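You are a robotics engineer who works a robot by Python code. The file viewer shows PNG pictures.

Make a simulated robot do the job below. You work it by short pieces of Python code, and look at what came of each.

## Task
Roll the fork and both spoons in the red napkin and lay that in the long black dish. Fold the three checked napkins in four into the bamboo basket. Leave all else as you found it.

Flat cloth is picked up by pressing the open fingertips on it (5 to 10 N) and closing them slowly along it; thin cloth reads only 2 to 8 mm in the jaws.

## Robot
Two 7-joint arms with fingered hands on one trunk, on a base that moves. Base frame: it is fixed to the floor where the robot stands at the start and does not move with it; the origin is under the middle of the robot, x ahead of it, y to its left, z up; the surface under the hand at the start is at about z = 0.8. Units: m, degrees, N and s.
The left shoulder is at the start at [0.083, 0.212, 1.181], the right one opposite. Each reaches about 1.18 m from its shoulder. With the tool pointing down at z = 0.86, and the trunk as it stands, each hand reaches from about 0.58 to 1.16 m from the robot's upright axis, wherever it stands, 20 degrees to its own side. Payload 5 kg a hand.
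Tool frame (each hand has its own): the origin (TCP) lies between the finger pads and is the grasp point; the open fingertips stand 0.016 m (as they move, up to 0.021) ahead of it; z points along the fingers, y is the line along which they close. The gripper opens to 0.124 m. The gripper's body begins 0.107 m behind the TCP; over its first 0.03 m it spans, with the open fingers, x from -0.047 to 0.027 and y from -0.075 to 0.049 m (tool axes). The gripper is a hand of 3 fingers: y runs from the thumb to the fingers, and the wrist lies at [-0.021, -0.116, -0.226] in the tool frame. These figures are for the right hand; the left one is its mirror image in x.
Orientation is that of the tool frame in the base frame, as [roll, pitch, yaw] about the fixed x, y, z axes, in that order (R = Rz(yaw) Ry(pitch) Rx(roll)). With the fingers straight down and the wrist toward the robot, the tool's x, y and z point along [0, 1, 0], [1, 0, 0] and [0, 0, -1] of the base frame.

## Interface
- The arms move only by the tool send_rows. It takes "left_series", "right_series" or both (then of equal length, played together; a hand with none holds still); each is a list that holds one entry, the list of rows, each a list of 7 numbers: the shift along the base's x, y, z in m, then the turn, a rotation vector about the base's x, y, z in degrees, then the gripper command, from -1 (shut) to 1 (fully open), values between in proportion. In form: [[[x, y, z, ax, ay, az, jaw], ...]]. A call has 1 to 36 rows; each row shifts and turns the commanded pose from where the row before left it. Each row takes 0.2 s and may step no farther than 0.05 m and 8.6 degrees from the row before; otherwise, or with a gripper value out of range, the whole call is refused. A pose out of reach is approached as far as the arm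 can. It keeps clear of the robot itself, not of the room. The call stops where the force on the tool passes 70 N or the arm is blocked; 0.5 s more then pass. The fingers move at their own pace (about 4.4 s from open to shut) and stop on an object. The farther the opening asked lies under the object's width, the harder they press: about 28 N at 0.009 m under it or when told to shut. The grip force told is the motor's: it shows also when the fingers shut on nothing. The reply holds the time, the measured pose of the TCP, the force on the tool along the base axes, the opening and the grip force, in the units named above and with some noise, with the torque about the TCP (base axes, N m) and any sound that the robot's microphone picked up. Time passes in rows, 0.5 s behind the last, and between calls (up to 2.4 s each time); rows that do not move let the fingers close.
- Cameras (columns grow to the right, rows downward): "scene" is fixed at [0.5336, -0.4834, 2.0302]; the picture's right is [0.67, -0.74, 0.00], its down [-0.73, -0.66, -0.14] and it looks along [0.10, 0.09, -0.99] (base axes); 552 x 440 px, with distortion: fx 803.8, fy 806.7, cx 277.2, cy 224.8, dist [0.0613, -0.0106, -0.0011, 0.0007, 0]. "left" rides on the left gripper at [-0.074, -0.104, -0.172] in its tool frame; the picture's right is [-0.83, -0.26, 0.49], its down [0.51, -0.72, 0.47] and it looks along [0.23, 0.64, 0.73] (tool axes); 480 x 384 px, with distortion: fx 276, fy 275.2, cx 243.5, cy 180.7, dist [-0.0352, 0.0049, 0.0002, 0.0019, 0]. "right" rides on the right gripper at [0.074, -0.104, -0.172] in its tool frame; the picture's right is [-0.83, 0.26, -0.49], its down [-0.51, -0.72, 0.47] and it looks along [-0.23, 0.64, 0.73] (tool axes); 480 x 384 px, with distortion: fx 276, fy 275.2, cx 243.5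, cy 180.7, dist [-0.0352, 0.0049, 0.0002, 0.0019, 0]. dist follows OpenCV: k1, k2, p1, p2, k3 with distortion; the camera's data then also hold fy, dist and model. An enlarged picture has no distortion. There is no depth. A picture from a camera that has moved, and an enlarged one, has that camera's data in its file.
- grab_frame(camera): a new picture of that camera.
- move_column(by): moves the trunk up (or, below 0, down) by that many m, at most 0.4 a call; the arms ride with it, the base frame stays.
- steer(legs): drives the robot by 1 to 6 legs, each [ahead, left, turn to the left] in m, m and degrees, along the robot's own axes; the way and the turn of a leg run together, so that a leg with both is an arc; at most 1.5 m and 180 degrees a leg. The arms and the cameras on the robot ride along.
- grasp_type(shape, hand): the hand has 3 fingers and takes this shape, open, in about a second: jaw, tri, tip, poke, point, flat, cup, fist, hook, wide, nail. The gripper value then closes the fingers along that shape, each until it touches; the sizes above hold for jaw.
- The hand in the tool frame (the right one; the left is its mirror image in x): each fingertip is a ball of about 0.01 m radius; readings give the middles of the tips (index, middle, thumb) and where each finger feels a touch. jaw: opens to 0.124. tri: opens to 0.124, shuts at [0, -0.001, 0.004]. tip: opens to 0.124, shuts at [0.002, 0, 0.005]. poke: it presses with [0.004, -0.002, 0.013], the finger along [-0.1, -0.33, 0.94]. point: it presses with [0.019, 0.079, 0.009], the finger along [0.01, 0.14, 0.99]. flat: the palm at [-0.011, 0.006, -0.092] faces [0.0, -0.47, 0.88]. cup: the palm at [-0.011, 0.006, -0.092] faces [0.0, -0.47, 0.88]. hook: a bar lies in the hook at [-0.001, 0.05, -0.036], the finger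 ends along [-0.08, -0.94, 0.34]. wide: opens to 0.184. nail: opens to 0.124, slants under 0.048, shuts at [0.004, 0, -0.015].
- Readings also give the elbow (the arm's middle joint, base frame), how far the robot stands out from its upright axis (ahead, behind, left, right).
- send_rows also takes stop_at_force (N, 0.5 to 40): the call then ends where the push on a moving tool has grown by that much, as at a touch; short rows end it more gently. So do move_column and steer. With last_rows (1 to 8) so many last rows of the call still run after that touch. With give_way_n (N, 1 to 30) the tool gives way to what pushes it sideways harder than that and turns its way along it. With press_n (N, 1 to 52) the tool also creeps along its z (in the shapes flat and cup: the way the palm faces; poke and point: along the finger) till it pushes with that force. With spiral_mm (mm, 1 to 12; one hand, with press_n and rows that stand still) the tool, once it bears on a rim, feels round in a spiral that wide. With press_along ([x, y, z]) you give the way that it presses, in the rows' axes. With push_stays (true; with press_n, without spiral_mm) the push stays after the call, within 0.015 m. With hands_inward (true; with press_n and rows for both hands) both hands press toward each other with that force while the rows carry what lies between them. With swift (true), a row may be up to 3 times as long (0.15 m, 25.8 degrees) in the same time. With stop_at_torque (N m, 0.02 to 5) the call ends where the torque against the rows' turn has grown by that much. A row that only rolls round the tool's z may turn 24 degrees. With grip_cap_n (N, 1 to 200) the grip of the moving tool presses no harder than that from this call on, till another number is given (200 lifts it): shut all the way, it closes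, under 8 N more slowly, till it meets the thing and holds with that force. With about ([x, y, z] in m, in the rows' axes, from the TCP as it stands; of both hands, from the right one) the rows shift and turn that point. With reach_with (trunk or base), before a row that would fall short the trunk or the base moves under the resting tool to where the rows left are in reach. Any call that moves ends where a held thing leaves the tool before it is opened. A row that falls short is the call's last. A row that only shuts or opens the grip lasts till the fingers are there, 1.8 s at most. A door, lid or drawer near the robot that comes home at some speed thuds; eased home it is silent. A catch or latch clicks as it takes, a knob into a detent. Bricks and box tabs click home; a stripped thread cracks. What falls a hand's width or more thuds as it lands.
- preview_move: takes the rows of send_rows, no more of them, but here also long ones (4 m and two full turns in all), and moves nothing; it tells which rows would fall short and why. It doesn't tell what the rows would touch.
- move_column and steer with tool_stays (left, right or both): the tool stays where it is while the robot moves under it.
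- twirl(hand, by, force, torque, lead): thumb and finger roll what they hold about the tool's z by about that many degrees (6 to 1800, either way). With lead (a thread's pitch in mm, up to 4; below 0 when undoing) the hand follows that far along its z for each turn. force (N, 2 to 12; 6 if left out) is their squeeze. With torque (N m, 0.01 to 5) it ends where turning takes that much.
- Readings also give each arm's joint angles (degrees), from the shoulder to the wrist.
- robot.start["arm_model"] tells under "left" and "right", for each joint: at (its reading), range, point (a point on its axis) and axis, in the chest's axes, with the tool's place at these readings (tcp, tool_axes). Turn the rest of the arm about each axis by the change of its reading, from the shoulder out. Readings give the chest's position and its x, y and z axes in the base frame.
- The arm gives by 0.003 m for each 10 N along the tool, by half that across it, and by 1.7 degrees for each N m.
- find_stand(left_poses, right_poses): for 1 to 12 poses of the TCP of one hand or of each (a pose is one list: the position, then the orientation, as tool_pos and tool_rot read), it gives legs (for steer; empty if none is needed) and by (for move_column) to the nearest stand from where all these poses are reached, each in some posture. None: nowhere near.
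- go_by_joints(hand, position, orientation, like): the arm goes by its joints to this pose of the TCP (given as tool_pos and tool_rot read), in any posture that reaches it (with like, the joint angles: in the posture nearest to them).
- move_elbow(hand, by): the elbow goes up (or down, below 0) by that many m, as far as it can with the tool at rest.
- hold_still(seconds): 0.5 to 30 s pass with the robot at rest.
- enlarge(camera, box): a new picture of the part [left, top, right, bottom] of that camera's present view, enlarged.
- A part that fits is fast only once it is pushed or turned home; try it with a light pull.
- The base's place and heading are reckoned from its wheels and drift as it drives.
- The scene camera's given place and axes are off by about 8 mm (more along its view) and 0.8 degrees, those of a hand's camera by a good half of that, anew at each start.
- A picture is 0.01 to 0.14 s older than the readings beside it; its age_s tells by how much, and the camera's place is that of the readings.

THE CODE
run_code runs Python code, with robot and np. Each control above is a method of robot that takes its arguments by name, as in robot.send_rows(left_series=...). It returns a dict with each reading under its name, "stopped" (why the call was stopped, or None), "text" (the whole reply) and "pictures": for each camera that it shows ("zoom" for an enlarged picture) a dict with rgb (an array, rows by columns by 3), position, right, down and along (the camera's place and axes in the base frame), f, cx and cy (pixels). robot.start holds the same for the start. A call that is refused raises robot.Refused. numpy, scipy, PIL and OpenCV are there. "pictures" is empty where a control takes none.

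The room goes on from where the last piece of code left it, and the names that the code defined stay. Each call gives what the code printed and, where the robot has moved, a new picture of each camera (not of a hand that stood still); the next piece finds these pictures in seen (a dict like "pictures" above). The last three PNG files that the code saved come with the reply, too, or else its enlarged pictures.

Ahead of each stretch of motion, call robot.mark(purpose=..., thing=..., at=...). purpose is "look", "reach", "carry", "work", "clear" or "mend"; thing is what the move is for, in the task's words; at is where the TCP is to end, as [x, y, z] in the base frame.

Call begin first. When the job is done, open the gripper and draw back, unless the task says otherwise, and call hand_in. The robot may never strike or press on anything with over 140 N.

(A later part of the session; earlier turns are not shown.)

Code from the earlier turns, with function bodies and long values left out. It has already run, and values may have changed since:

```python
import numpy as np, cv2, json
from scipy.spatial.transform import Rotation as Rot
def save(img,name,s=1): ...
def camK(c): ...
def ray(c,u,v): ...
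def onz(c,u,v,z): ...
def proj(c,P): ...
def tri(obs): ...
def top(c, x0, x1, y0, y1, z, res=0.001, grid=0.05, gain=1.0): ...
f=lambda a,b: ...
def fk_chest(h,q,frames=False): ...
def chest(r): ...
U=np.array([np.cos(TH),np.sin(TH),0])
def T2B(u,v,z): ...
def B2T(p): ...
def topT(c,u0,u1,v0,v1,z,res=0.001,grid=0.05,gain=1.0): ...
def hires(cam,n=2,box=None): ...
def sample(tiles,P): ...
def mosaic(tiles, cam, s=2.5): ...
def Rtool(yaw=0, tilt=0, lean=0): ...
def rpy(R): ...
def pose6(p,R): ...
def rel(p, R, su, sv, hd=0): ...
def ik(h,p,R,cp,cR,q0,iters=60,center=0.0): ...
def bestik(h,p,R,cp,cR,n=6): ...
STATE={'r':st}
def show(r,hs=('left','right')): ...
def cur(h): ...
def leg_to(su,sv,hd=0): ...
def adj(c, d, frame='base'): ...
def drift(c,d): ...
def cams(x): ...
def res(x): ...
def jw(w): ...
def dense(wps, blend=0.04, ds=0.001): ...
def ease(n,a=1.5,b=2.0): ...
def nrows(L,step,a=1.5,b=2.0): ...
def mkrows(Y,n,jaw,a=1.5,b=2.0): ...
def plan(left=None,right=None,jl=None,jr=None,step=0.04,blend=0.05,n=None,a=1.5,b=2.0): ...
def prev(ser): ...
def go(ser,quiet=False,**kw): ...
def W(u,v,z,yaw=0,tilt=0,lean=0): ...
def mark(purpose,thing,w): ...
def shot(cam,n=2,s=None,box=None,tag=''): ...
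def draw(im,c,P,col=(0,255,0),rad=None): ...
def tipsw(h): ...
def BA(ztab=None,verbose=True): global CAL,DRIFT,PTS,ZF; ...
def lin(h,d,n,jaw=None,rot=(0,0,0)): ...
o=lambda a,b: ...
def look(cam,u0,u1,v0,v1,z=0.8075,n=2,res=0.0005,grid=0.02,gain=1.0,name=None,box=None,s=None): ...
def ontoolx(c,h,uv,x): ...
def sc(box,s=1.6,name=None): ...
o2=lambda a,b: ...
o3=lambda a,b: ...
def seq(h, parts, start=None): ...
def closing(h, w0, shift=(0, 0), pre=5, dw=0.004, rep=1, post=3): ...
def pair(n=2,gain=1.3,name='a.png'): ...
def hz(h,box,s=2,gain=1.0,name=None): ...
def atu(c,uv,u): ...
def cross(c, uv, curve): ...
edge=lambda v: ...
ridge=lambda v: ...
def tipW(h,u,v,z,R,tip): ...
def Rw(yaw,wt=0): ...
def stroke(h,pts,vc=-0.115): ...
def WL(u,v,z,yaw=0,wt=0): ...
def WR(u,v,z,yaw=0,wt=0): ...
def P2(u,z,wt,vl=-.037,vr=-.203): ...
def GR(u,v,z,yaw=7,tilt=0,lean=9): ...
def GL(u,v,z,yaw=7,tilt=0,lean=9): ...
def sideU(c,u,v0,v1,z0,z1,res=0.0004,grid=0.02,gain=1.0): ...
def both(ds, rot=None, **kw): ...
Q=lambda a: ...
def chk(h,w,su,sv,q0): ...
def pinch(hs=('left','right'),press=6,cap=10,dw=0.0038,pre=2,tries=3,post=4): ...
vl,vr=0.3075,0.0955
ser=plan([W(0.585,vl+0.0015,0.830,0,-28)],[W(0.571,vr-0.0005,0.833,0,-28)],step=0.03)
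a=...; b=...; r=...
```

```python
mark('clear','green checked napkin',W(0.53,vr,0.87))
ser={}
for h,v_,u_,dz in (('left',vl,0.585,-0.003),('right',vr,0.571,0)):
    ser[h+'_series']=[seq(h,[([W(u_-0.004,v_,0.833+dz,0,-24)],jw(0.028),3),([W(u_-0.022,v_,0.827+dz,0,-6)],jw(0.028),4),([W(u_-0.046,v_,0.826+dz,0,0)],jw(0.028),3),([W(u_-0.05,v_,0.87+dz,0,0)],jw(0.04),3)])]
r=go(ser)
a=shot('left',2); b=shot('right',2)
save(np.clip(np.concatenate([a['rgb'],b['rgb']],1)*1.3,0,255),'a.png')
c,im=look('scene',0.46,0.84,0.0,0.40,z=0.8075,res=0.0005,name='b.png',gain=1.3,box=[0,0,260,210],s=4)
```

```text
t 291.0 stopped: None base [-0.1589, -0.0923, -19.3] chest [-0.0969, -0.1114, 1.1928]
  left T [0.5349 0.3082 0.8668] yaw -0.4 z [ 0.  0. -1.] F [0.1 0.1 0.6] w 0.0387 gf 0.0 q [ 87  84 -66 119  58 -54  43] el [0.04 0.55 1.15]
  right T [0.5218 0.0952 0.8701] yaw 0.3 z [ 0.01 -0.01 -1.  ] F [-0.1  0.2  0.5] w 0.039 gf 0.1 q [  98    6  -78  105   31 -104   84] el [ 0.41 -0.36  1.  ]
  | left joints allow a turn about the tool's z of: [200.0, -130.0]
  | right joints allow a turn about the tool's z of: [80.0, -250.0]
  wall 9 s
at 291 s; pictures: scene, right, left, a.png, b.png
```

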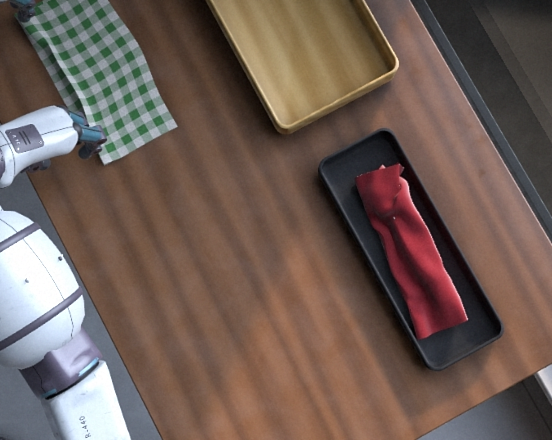

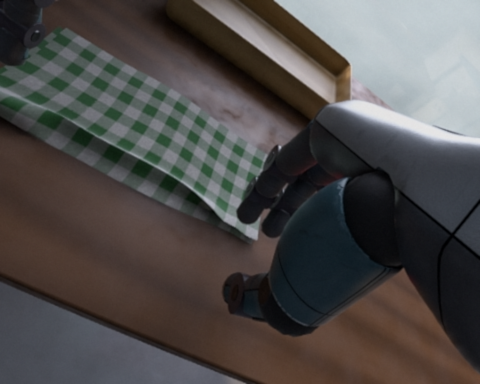

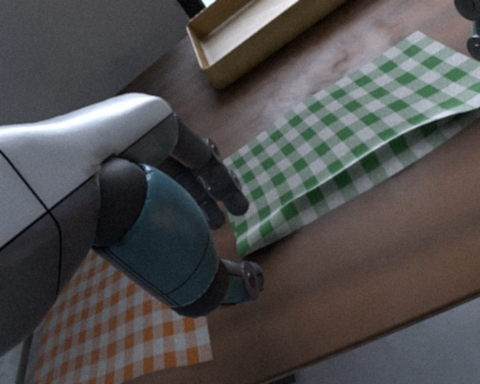

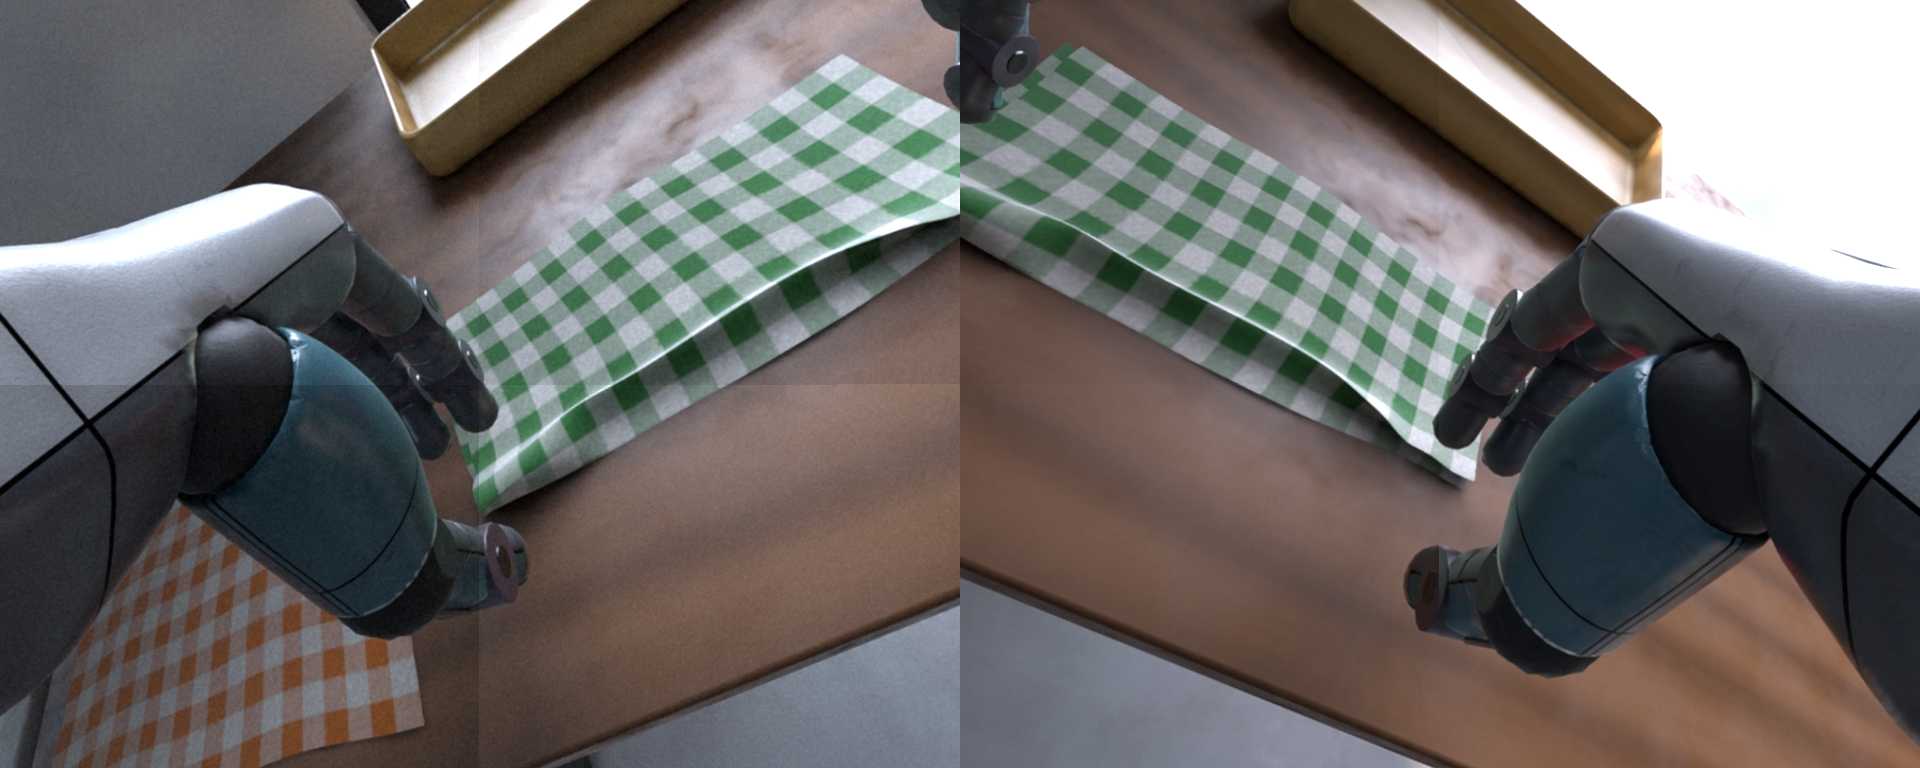

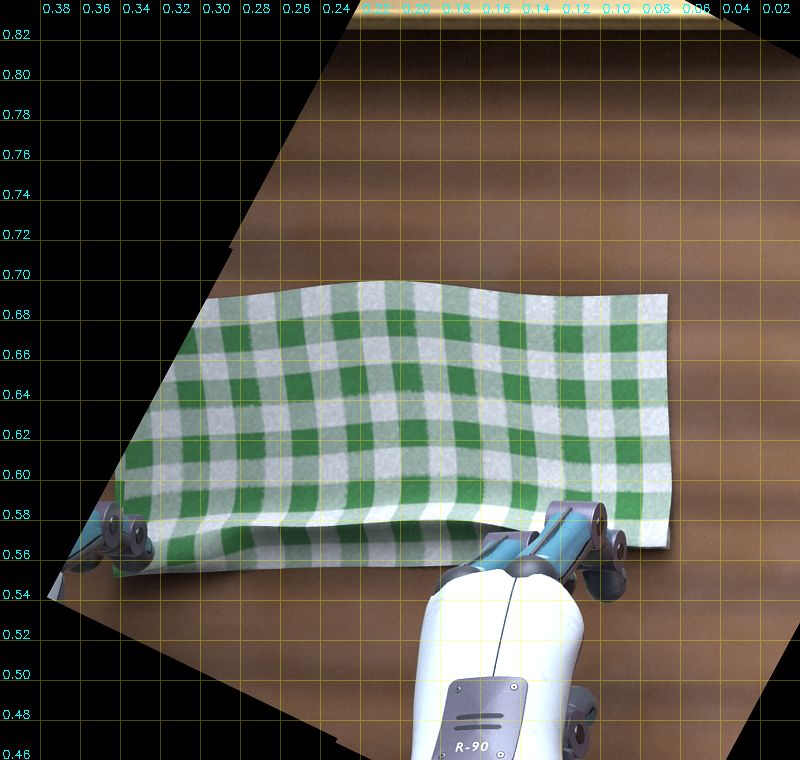

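```python
QL=np.array([103,30,-68,65,105,-80,-59.]); QR=np.array([97,24,-54,64,93,-86,-56.])
def best(h,w,su,sv):
    q,e,m=chk(h,w,su,sv,QL if h=='left' else QR); return -e*1000 if e>0.002 else m
for su,sv in ((-0.12,-0.14),(0.05,0.17),(0.07,0.15),(0.07,0.1),(0.07,0.0),(0.09,0.0),(0.09,-0.1)):
    for far in ('left','right'):
        out=[]
        for h,yw in (('left',-90),('right',90)):
            uo=0.04 if h==far else -0.04
            out.append(h+' '+' '.join('%4.0f'%best(h,w,su,sv) for w in (W(0.621+uo,0.204,0.82,yw),W(0.621+uo,0.204,1.0,yw),W(0.927+uo,0.0,0.99,yw),W(0.927+uo,0.14,0.83,yw),W(0.927+uo,0.28,0.99,yw))))
        print((su,sv),'far',far,' | '.join(out))
```

```text
(-0.12, -0.14) far left left   34   26 -100 -122 -144 | right   22   22  -52 -111 -146
(-0.12, -0.14) far right left   39   29  -27  -49  -75 | right   17   17 -128 -188 -237
(0.05, 0.17) far left left   31   29   21   34   29 | right   21   19   29   40   37
(0.05, 0.17) far right left   20   17   32   44   33 | right   33   31   26   36   28
(0.07, 0.15) far left left   28   26   27   39   29 | right   19   17   31   41   38
(0.07, 0.15) far right left   17   14   35   44   33 | right   31   28   27   38   29
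(0.07, 0.1) far left left   28   25   32   39   28 | right   22   19   32   42   33
(0.07, 0.1) far right left   16   14   39   43   31 | right   33   31   29   37   24
(0.07, 0.0) far left left   29   27   33   36   23 | right   29   27   35   36   22
(0.07, 0.0) far right left   18   15   37   40   28 | right   40   37   32   27    9
(0.09, 0.0) far left left   26   24   34   37   25 | right   27   24   36   38   24
(0.09, 0.0) far right left   15   13   37   41   29 | right   37   35   33   30   14
(0.09, -0.1) far left left   31   28   31   33   20 | right   32   31   38   28   11
(0.09, -0.1) far right left   20   17   35   38   24 | right   31   31   35   18  -98
at 291 s; pictures: none, as the robot has not moved
```

```python
mark('reach','green checked napkin',W(0.581,0.204,0.821))
ser=plan([W(0.62,0.272,0.88,-55),W(0.659,0.200,0.858,-90)],[W(0.555,0.13,0.883,55),W(0.580,0.204,0.861,90)],jl=jw(0.075),jr=jw(0.075),blend=0.05)
r=prev(ser)
if 'every row is in reach' in r['text']:
    r=go(ser)
    a=shot('left',2); b=shot('right',2)
    save(np.concatenate([topT(a,0.50,0.76,0.02,0.40,0.8065,res=0.0004,grid=0.02,gain=1.3),topT(b,0.50,0.76,0.02,0.40,0.8095,res=0.0004,grid=0.02,gain=1.3)],0),'b.png')
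```

```text
preview [15, 15] every row is in reach
left fingertips at the last pose, as now bent (base frame): [[0.671, -0.057, 0.852], [0.694, -0.065, 0.852], [0.698, -0.003, 0.854]]
right fingertips at the last pose, as now bent (base frame): [[0.616, 0.03, 0.855], [0.639, 0.023, 0.855], [0.605, -0.029, 0.857]]
t 294.5 stopped: None base [-0.1589, -0.0923, -19.3] chest [-0.0966, -0.1116, 1.1931]
  left T [0.6595 0.1988 0.8572] yaw -89.9 z [-0. -0. -1.] F [-0.2 -0.1  0.4] w 0.072 gf 0.0 q [ 98  53 -65  77 110 -80 -72] el [0.26 0.44 1.07]
  right T [0.5796 0.2037 0.8601] yaw 90.0 z [-0.   -0.01 -1.  ] F [0.2 0.1 0. ] w 0.0717 gf 0.1 q [102   0 -75  74  81 -64 -22] el [ 0.42 -0.31  1.04]
  | left joints allow a turn about the tool's z of: [110.0, -90.0]
  | right joints allow a turn about the tool's z of: [100.0, -70.0]
  wall 3 s
at 294 s; pictures: scene, right, left, b.png
```

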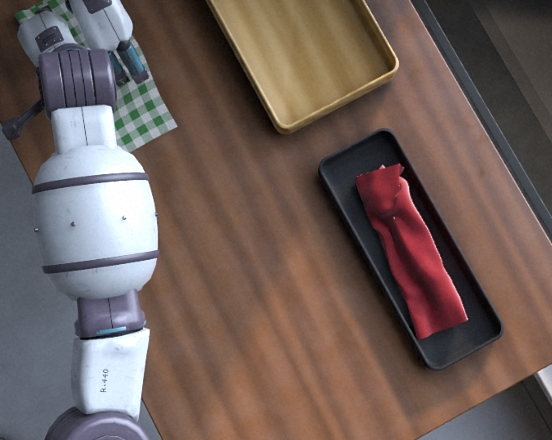

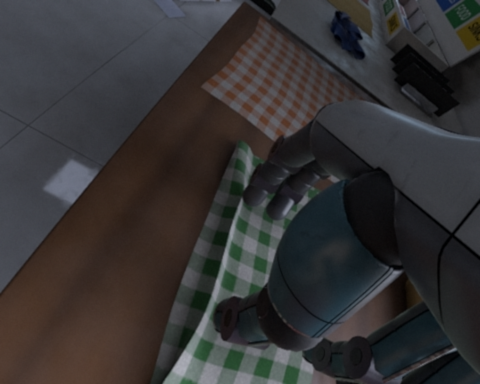

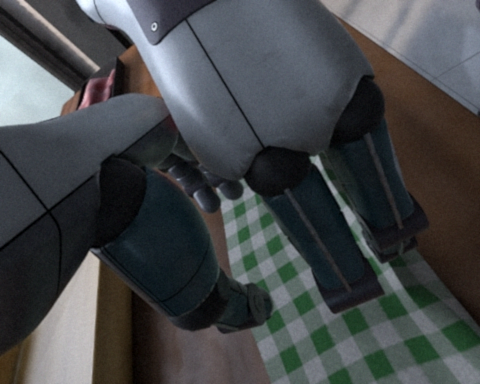

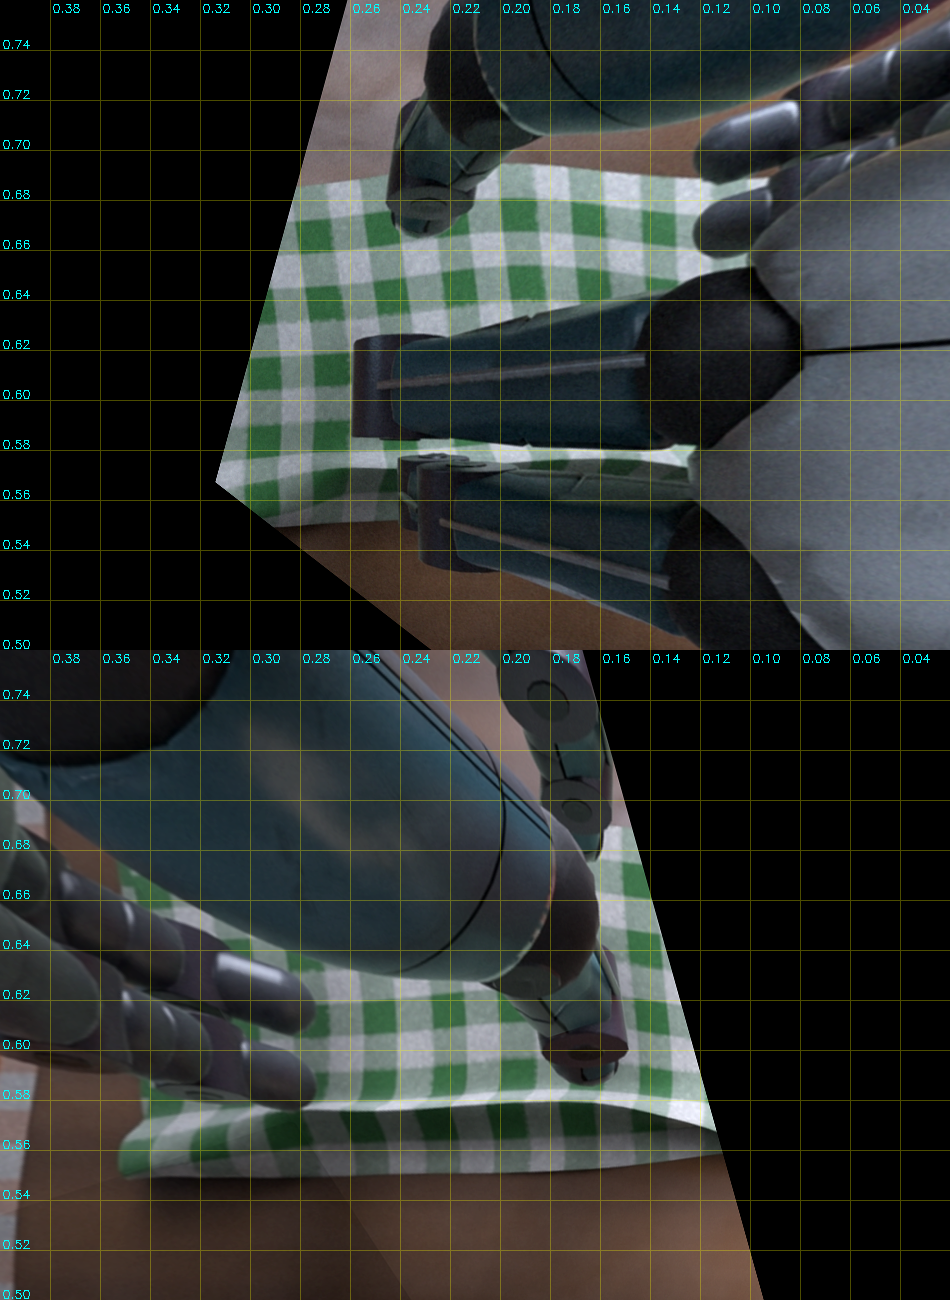

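```python
ser=plan([W(0.656,0.201,0.8205,-90)],[W(0.576,0.2075,0.8235,90)],step=0.015)
r=go(ser)
def pinch(hs=('left','right'),press=6,cap=10,dw=0.0038,pre=2,tries=4,post=3):
    for k in range(tries):
        r=STATE['r']; ser={}
        for h in hs:
            w=r[h+'_grip_width']
            ser[h+'_series']=[closing(h,max(w,0.004),pre=pre,dw=dw,rep=2,post=post) if w>0.013 else lin(h,(0,0,0),post,-1.0)]
        n=max(len(v[0]) for v in ser.values())
        for h in hs:
            rows=ser[h+'_series'][0]; rows+=[[0.]*6+[-1.0] for _ in range(n-len(rows))]; ser[h+'_series']=[rows[:36]]
        r=go(ser,press_n=press,grip_cap_n=cap)
        if not r['stopped'] and n<=36: break
        pre=1
    return r
r=pinch(press=7,pre=6,dw=0.0045,post=2)
a=shot('left',2); b=shot('right',2)
save(np.clip(np.concatenate([a['rgb'],b['rgb']],1)*1.6,0,255),'a.png')
c,im=look('scene',0.46,0.84,0.0,0.40,z=0.8075,res=0.0005,name='b.png',gain=1.3,box=[0,0,260,210],s=4)
```

```text
t 295.7 stopped: None base [-0.1589, -0.0923, -19.3] chest [-0.0967, -0.1118, 1.1919]
  left T [0.6566 0.2014 0.8206] yaw -90.3 z [ 0.    0.01 -1.  ] F [-0.2 -0.1  0.3] w 0.072 gf 0.1 q [ 96  53 -67  76 110 -77 -74] el [0.25 0.44 1.06]
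  right T [0.5759 0.2076 0.8236] yaw 89.9 z [ 0. -0. -1.] F [-0.2  0.2  0.1] w 0.0717 gf 0.1 q [101   0 -77  73  80 -61 -23] el [ 0.41 -0.31  1.02]
  | left joints allow a turn about the tool's z of: [110.0, -90.0]
  | right joints allow a turn about the tool's z of: [100.0, -70.0]
  wall 3 s
t 305.4 stopped: None base [-0.1589, -0.0923, -19.3] chest [-0.0982, -0.1119, 1.192]
  left T [0.6559 0.2    0.8148] yaw -90.2 z [ 0.01  0.   -1.  ] F [-0.2 -1.2  6.4] w 0.015 gf 10.4 q [ 96  53 -66  76 110 -77 -74] el [0.25 0.44 1.06]
  right T [0.575  0.2088 0.8194] yaw 90.0 z [ 0.    0.01 -1.  ] F [-0.1  1.8  7.8] w 0.0099 gf 10.1 q [100   0 -77  73  80 -61 -24] el [ 0.41 -0.31  1.02]
  | left_touch: [[-0.0139, 0.0111, 0.0144], -, -]
  | right_touch: [[0.013, 0.0138, 0.0152], -, -]
  | left joints allow a turn about the tool's z of: [110.0, -90.0]
  | right joints allow a turn about the tool's z of: [100.0, -70.0]
  wall 67 s
t 307.6 stopped: None base [-0.1589, -0.0923, -19.3] chest [-0.098, -0.1119, 1.192]
  left T [0.6561 0.2007 0.8158] yaw -90.2 z [ 0.  0. -1.] F [-0.1 -1.   6.1] w 0.0109 gf 9.7 q [ 96  53 -66  76 110 -77 -74] el [0.25 0.44 1.06]
  right T [0.5752 0.2087 0.8193] yaw 89.9 z [ 0.    0.01 -1.  ] F [-0.8  0.9  7.3] w 0.0102 gf 9.8 q [100   0 -77  73  80 -61 -23] el [ 0.41 -0.31  1.02]
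  | left_touch: [[-0.0144, 0.0113, 0.0142], -, -]
  | right_touch: [[0.0143, 0.013, 0.0149], -, -]
  | left joints allow a turn about the tool's z of: [110.0, -90.0]
  | right joints allow a turn about the tool's z of: [100.0, -70.0]
  wall 23 s
at 308 s; pictures: scene, right, left, a.png, b.png
```

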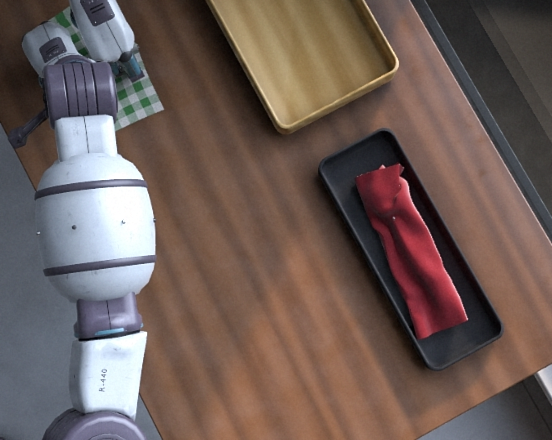

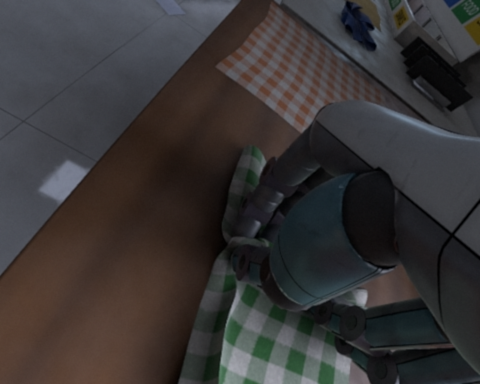

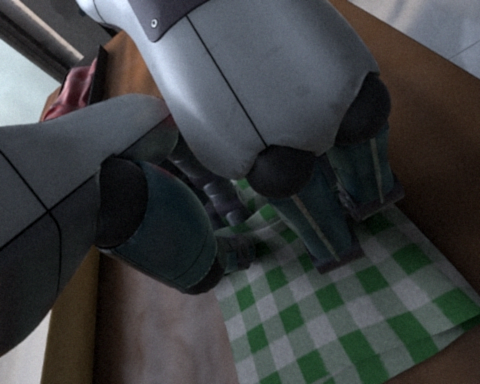

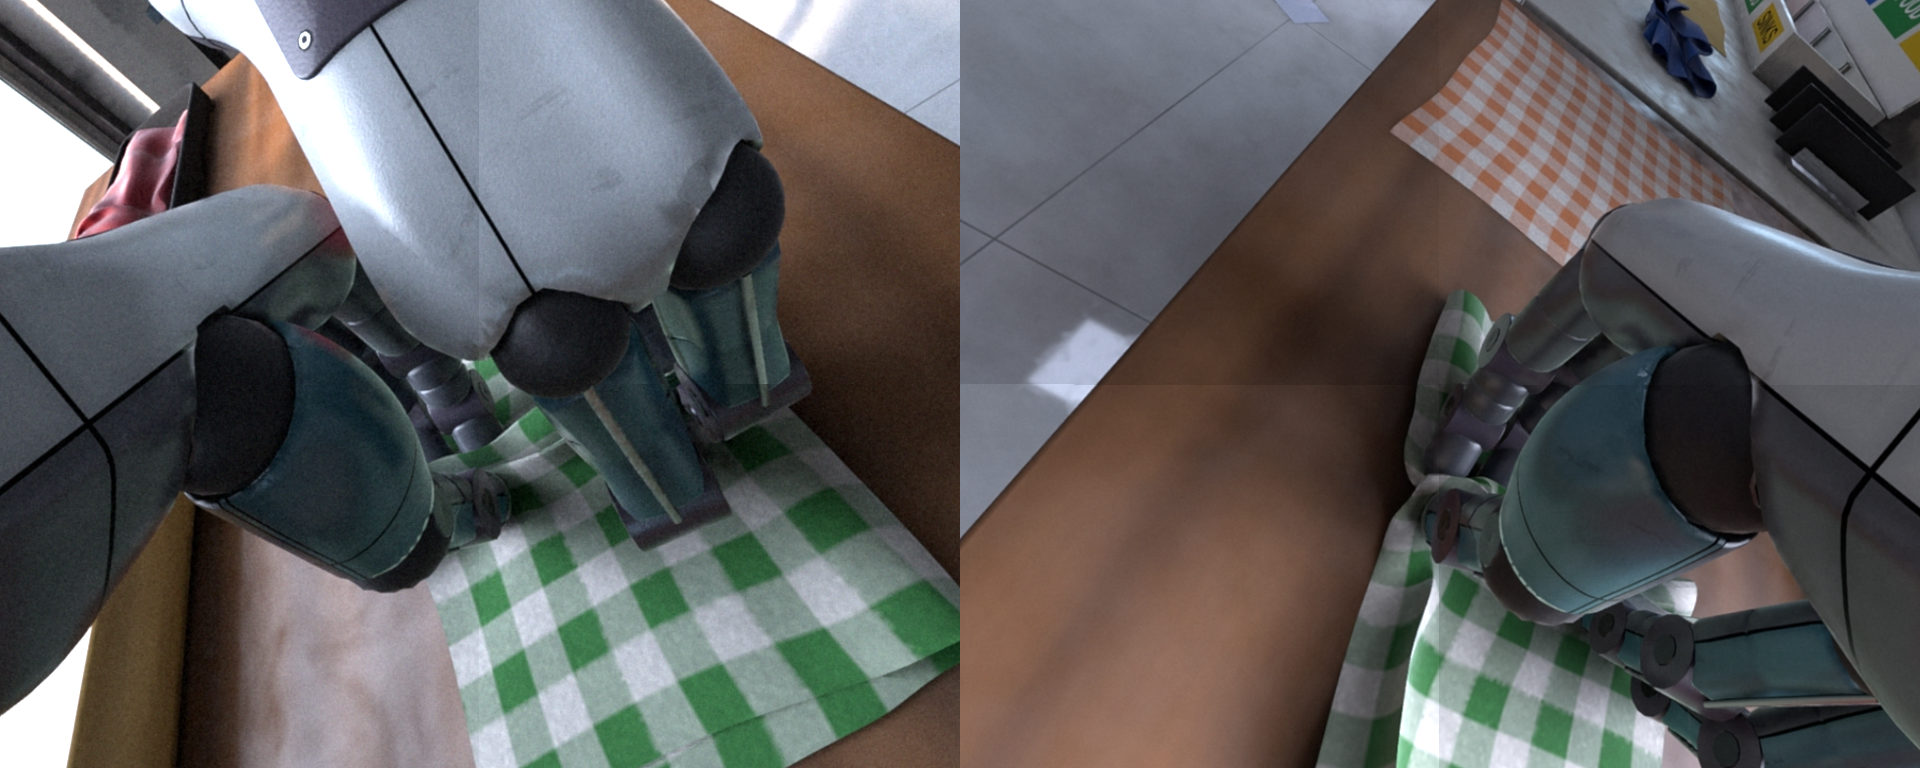

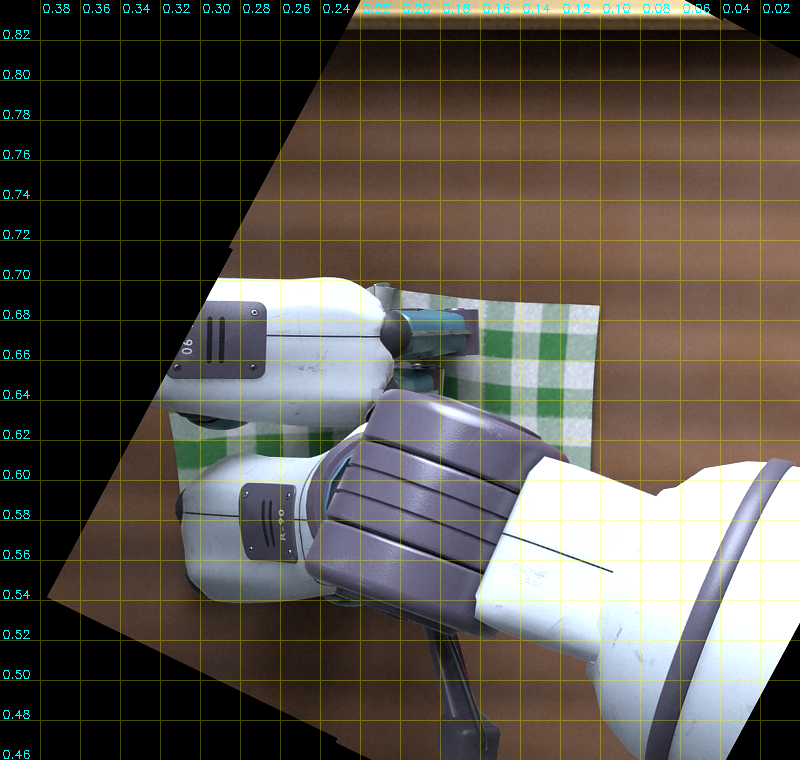

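```python
mark('work','green checked napkin',W(0.576,0.208,0.99))
ser={h+'_series':[lin(h,(0,0,0.012),3)+lin(h,(0,0,0.018),2)+lin(h,(0,0,0.126),8)+lin(h,(0,0,0.014),2)] for h in ('left','right')}
r=go(ser)
a=shot('left',2); b=shot('right',2)
save(np.clip(np.concatenate([a['rgb'],b['rgb']],1)*1.6,0,255),'a.png')
z=sc([0,0,260,210],1.8,'b.png')
```

```text
t 311.0 stopped: None base [-0.1589, -0.0923, -19.3] chest [-0.097, -0.1114, 1.1926]
  left T [0.6555 0.2018 0.9816] yaw -90.4 z [ 0.    0.01 -1.  ] F [-0.3 -0.   0. ] w 0.0099 gf 9.9 q [106  54 -62  79 112 -88 -65] el [0.26 0.44 1.12]
  right T [0.5751 0.2075 0.9856] yaw 90.0 z [ 0. -0. -1.] F [-0.   0.1 -0.2] w 0.0099 gf 10.4 q [110  -1 -70  76  84 -70 -18] el [ 0.43 -0.31  1.1 ]
  | left joints allow a turn about the tool's z of: [110.0, -90.0]
  | right joints allow a turn about the tool's z of: [100.0, -70.0]
  wall 27 s
at 312 s; pictures: scene, right, left, a.png, b.png
```

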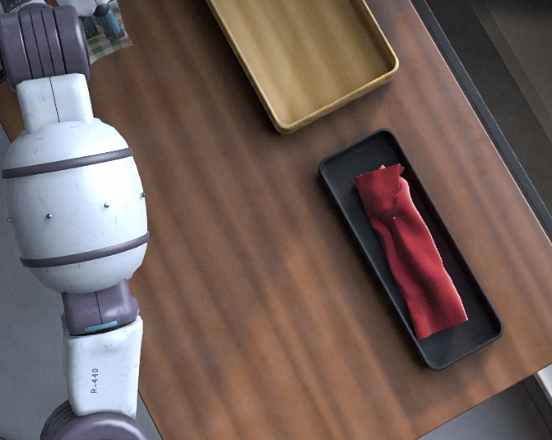

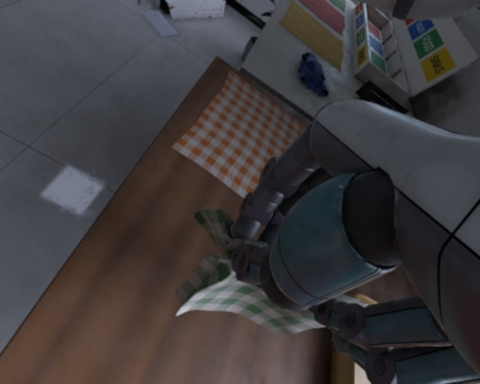

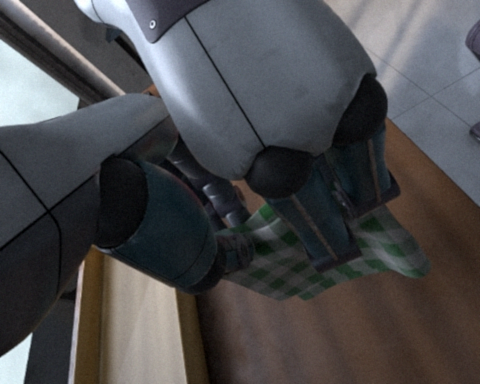

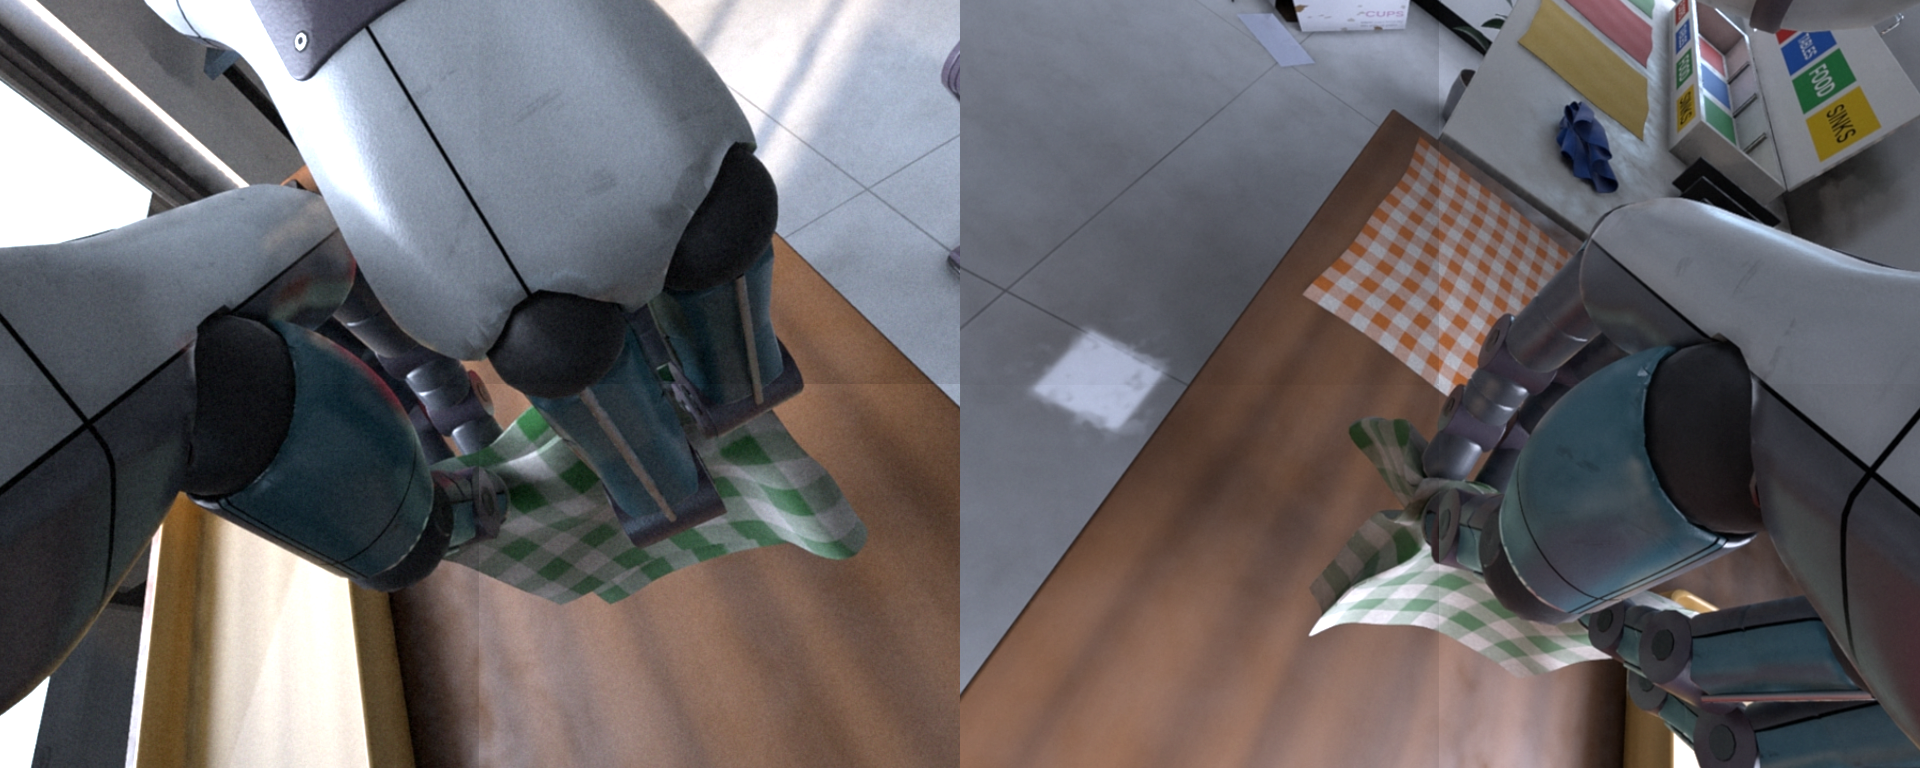

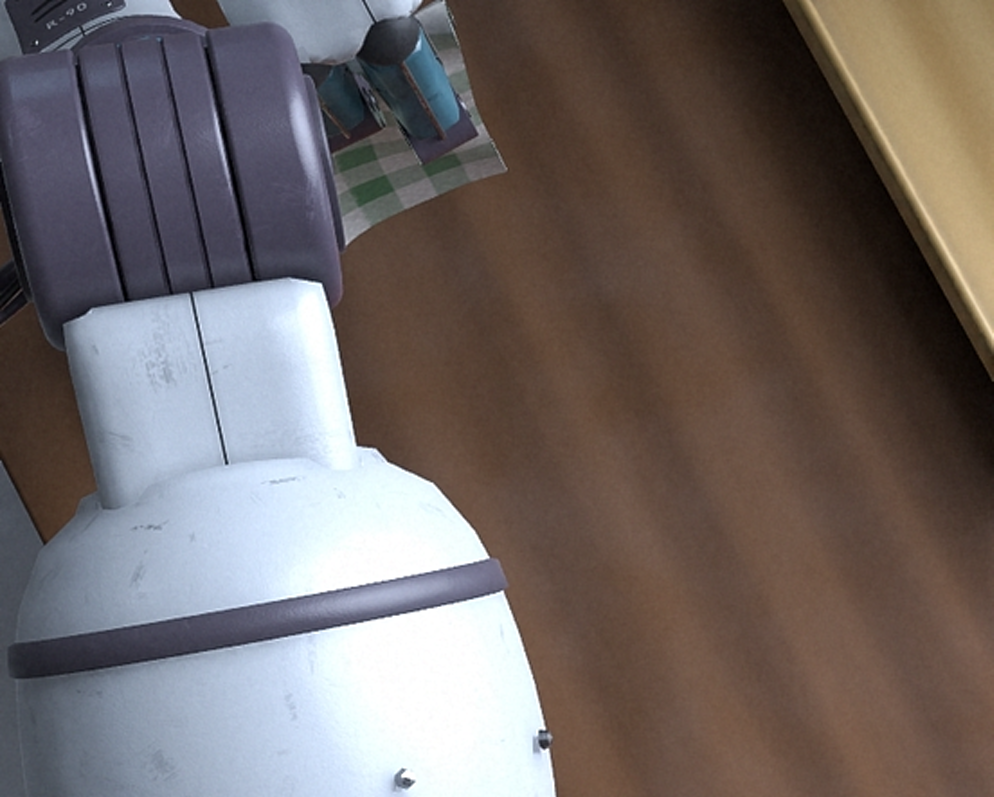

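```python
def rayT(c,x,y):
    p,d=ray(c,x,y); return B2T(p),B2T(d)
def atdist(c,x,y,ctr,L):
    p,d=rayT(c,x,y); ctr=np.array(ctr); b_=d@(p-ctr); cc=(p-ctr)@(p-ctr)-L*L; D=b_*b_-cc
    return [(p+d*(-b_+s*np.sqrt(max(D,0)))).round(3) for s in (-1,1)]
print('scene far corner of right half',atdist(z,505,170,(0.69,0.205,0.985),0.115))
print('right cam wing tip',atdist(b,1310-960,635,(0.576,0.208,0.982),0.12))
print('right cam fold corner R',atdist(b,1310-960,590,(0.56,0.208,0.982),0.12))
print('right cam fold corner L',atdist(b,1352-960,425,(0.56,0.208,0.982),0.12))
print('right cam mid edge R',atdist(b,1535-960,675,(0.63,0.208,0.982),0.12))
print('left cam edge L',atdist(a,610,602,(0.685,0.202,0.978),0.12),atdist(a,560,603,(0.685,0.202,0.978),0.12),atdist(a,855,552,(0.56,0.202,0.978),0.12))
for su,sv in ((0.05,0.0),(0.05,0.05),(0.07,0.0),(0.07,0.05),(0.06,0.1)):
    out=[]
    for h,yw,uo in (('left',-90,0.04),('right',90,-0.04)):
        ws=[(T2B(0.925+uo,v_,z_),Rot.from_rotvec(U*np.radians(ln)).as_matrix()@Rtool(yw)) for v_,z_,ln in ((0.35,0.96,0),(0.30,0.94,10),(0.2,0.87,18),(0.16,0.835,18))]
        out.append(h+' '+' '.join('%4.0f'%best(h,w,su,sv) for w in ws))
    print((su,sv),' | '.join(out))
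```

```text
scene far corner of right half [array([0.687, 0.115, 1.056]), array([0.69 , 0.189, 0.871])]
right cam wing tip [array([0.523, 0.131, 1.057]), array([0.571, 0.169, 0.869])]
right cam fold corner R [array([0.518, 0.134, 1.067]), array([0.564, 0.189, 0.864])]
right cam fold corner L [array([0.511, 0.156, 1.078]), array([0.545, 0.272, 0.882])]
right cam mid edge R [array([0.566, 0.14 , 1.058]), array([0.692, 0.192, 0.881])]
left cam edge L [array([0.609, 0.272, 1.039]), array([0.653, 0.228, 0.865])] [array([0.616, 0.271, 1.048]), array([0.68 , 0.217, 0.859])] [array([0.57 , 0.285, 1.064]), array([0.546, 0.252, 0.87 ])]
(0.05, 0.0) left   20   25   30   33 | right   11   21   32   35
(0.05, 0.05) left   23   26   31   33 | right   18   27   36   39
(0.07, 0.0) left   22   26   31   33 | right   13   23   34   37
(0.07, 0.05) left   24   27   32   34 | right   20   28   38   41
(0.06, 0.1) left   26   28   32   34 | right   25   32   41   44
at 312 s; pictures: none, as the robot has not moved
```

```python
mark('carry','green checked napkin',W(0.885,0.16,0.835))
leg=leg_to(0.06,0.02); print(leg)
r=show(robot.steer(legs=[leg]))
a=shot('left',2); b=shot('right',2)
save(np.clip(np.concatenate([a['rgb'],b['rgb']],1)*1.6,0,255),'a.png')
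```

```text
[0.17935904896793792, 0.1596834159978008, -0.09999999999999787]
t 314.4 stopped: None base [0.0644, 0.0038, -18.9] chest [0.1255, -0.0182, 1.1925]
  left T [0.8344 0.3636 0.9805] yaw -90.4 z [ 0.    0.01 -1.  ] F [ 0.   0.2 -0.4] w 0.0099 gf 9.9 q [106  54 -62  79 112 -88 -65] el [0.44 0.6  1.12]
  right T [0.7544 0.3694 0.9845] yaw 90.0 z [ 0. -0. -1.] F [ 0.3  0.3 -0.3] w 0.0099 gf 9.9 q [110  -1 -70  76  85 -70 -18] el [ 0.61 -0.14  1.1 ]
at 316 s; pictures: scene, right, left, a.png
```

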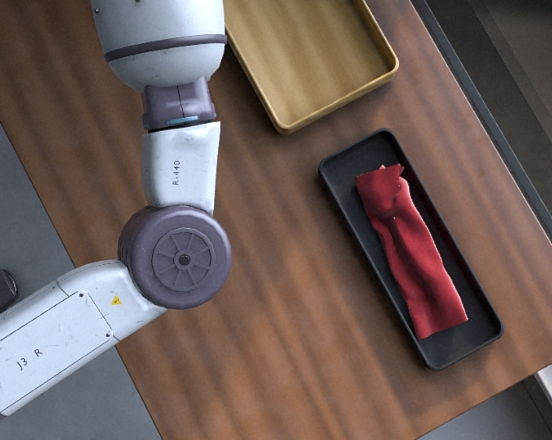

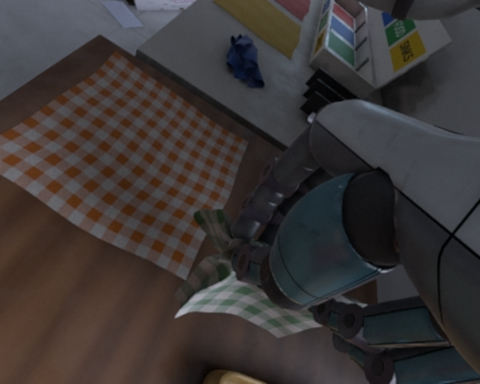

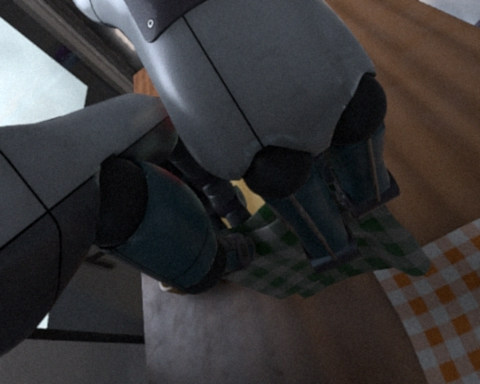

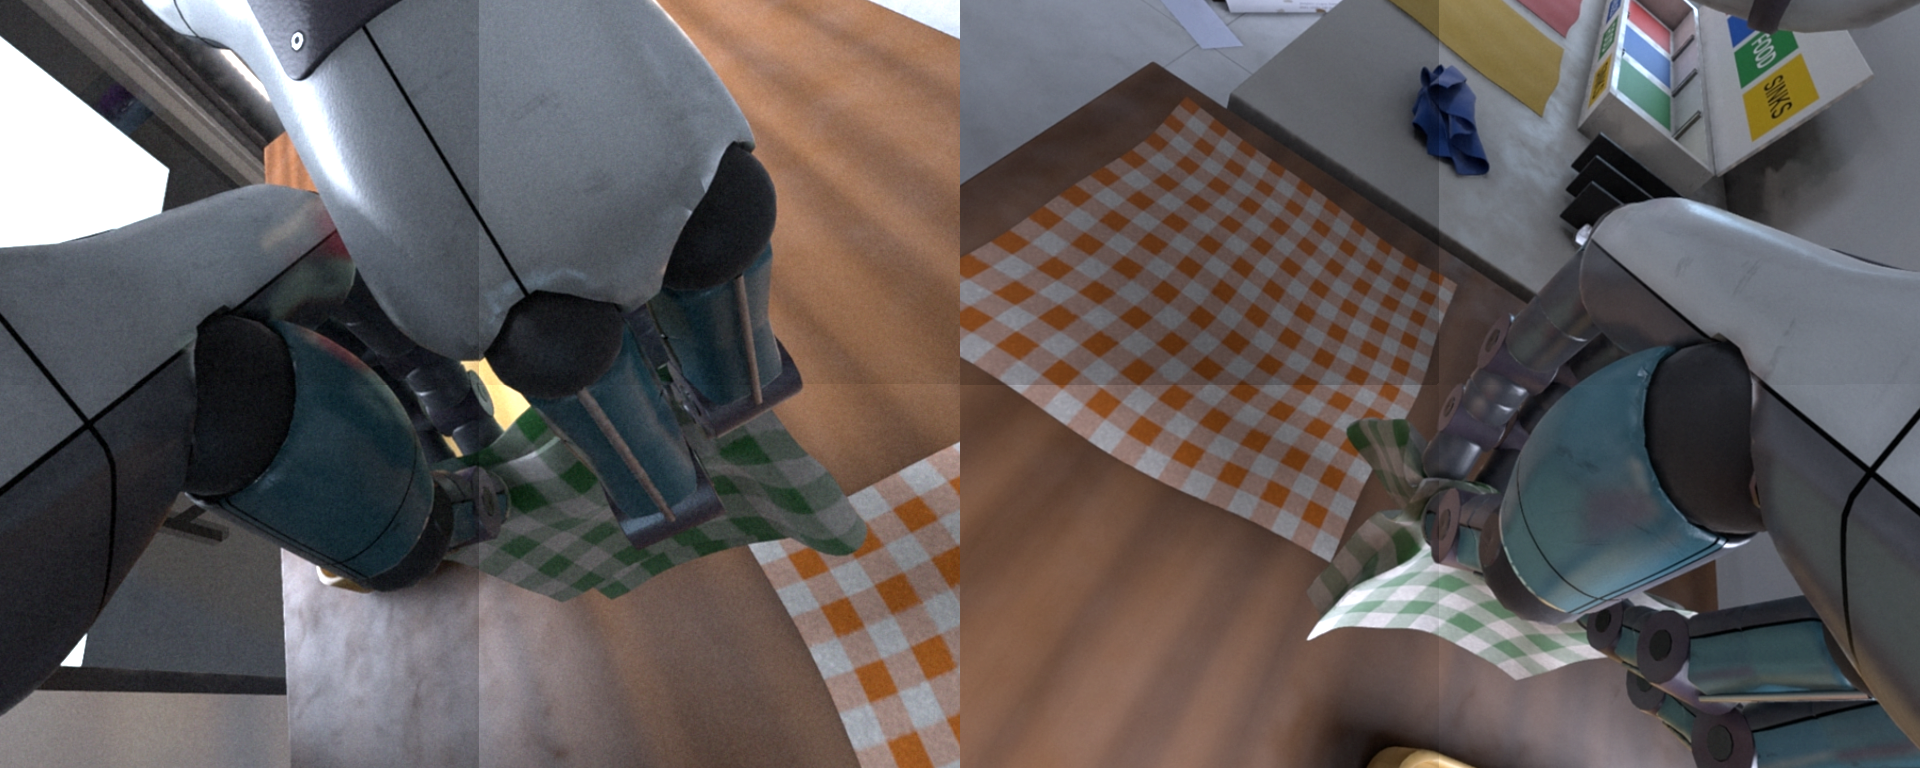

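```python
def Q2(u,v,z,ln=0,far='left',off=(0,0,0)):
    Rl=Rot.from_rotvec(U*np.radians(ln)).as_matrix()
    s=1 if far=='left' else -1
    return (T2B(u+s*0.04+off[0],v-0.006+off[1],z-0.004+off[2]),Rl@Rtool(-90)),(T2B(u-s*0.04,v,z),Rl@Rtool(90))
def path2(pts,**kw): 
    far=kw.pop('far','left'); off=kw.pop('off',(0,0,0)); w=[Q2(*p,far=far,off=off) for p in pts]
    return plan([x[0] for x in w],[x[1] for x in w],**kw)
ser=path2([(0.905,0.368,0.975,0),(0.922,0.35,0.947,4),(0.922,0.275,0.93,12),(0.922,0.215,0.888,17)],step=0.02,blend=0.03)
r=prev(ser)
if 'every row is in reach' in r['text']:
    r=go(ser)
    a=shot('left',2); b=shot('right',2)
    save(np.clip(np.concatenate([a['rgb'],b['rgb']],1)*1.3,0,255),'a.png')
```

```text
preview [17, 17] every row is in reach
left fingertips at the last pose, as now bent (base frame): [[0.965, -0.13, 0.877], [0.986, -0.14, 0.877], [0.978, -0.114, 0.886]]
right fingertips at the last pose, as now bent (base frame): [[0.899, -0.076, 0.888], [0.921, -0.082, 0.889], [0.899, -0.097, 0.884]]
t 320.0 stopped: None base [0.0645, 0.0038, -18.9] chest [0.1244, -0.0187, 1.193]
  left T [0.9609 0.2085 0.8853] yaw -89.9 z [-0.    0.29 -0.96] F [-0.5  0.2  0.3] w 0.0099 gf 10.2 q [110  27 -73  56  93 -85 -63] el [0.57 0.42 1.11]
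  right T [0.8808 0.2143 0.8886] yaw 89.7 z [-0.    0.29 -0.96] F [ 0.5 -0.5 -0.4] w 0.0099 gf 10.3 q [104  16 -75  69 111 -54 -51] el [ 0.6  -0.28  1.06]
  | left joints allow a turn about the tool's z of: [40.0, -90.0]
  | right joints allow a turn about the tool's z of: [100.0, -70.0]
  wall 28 s
at 320 s; pictures: scene, right, left, a.png
```

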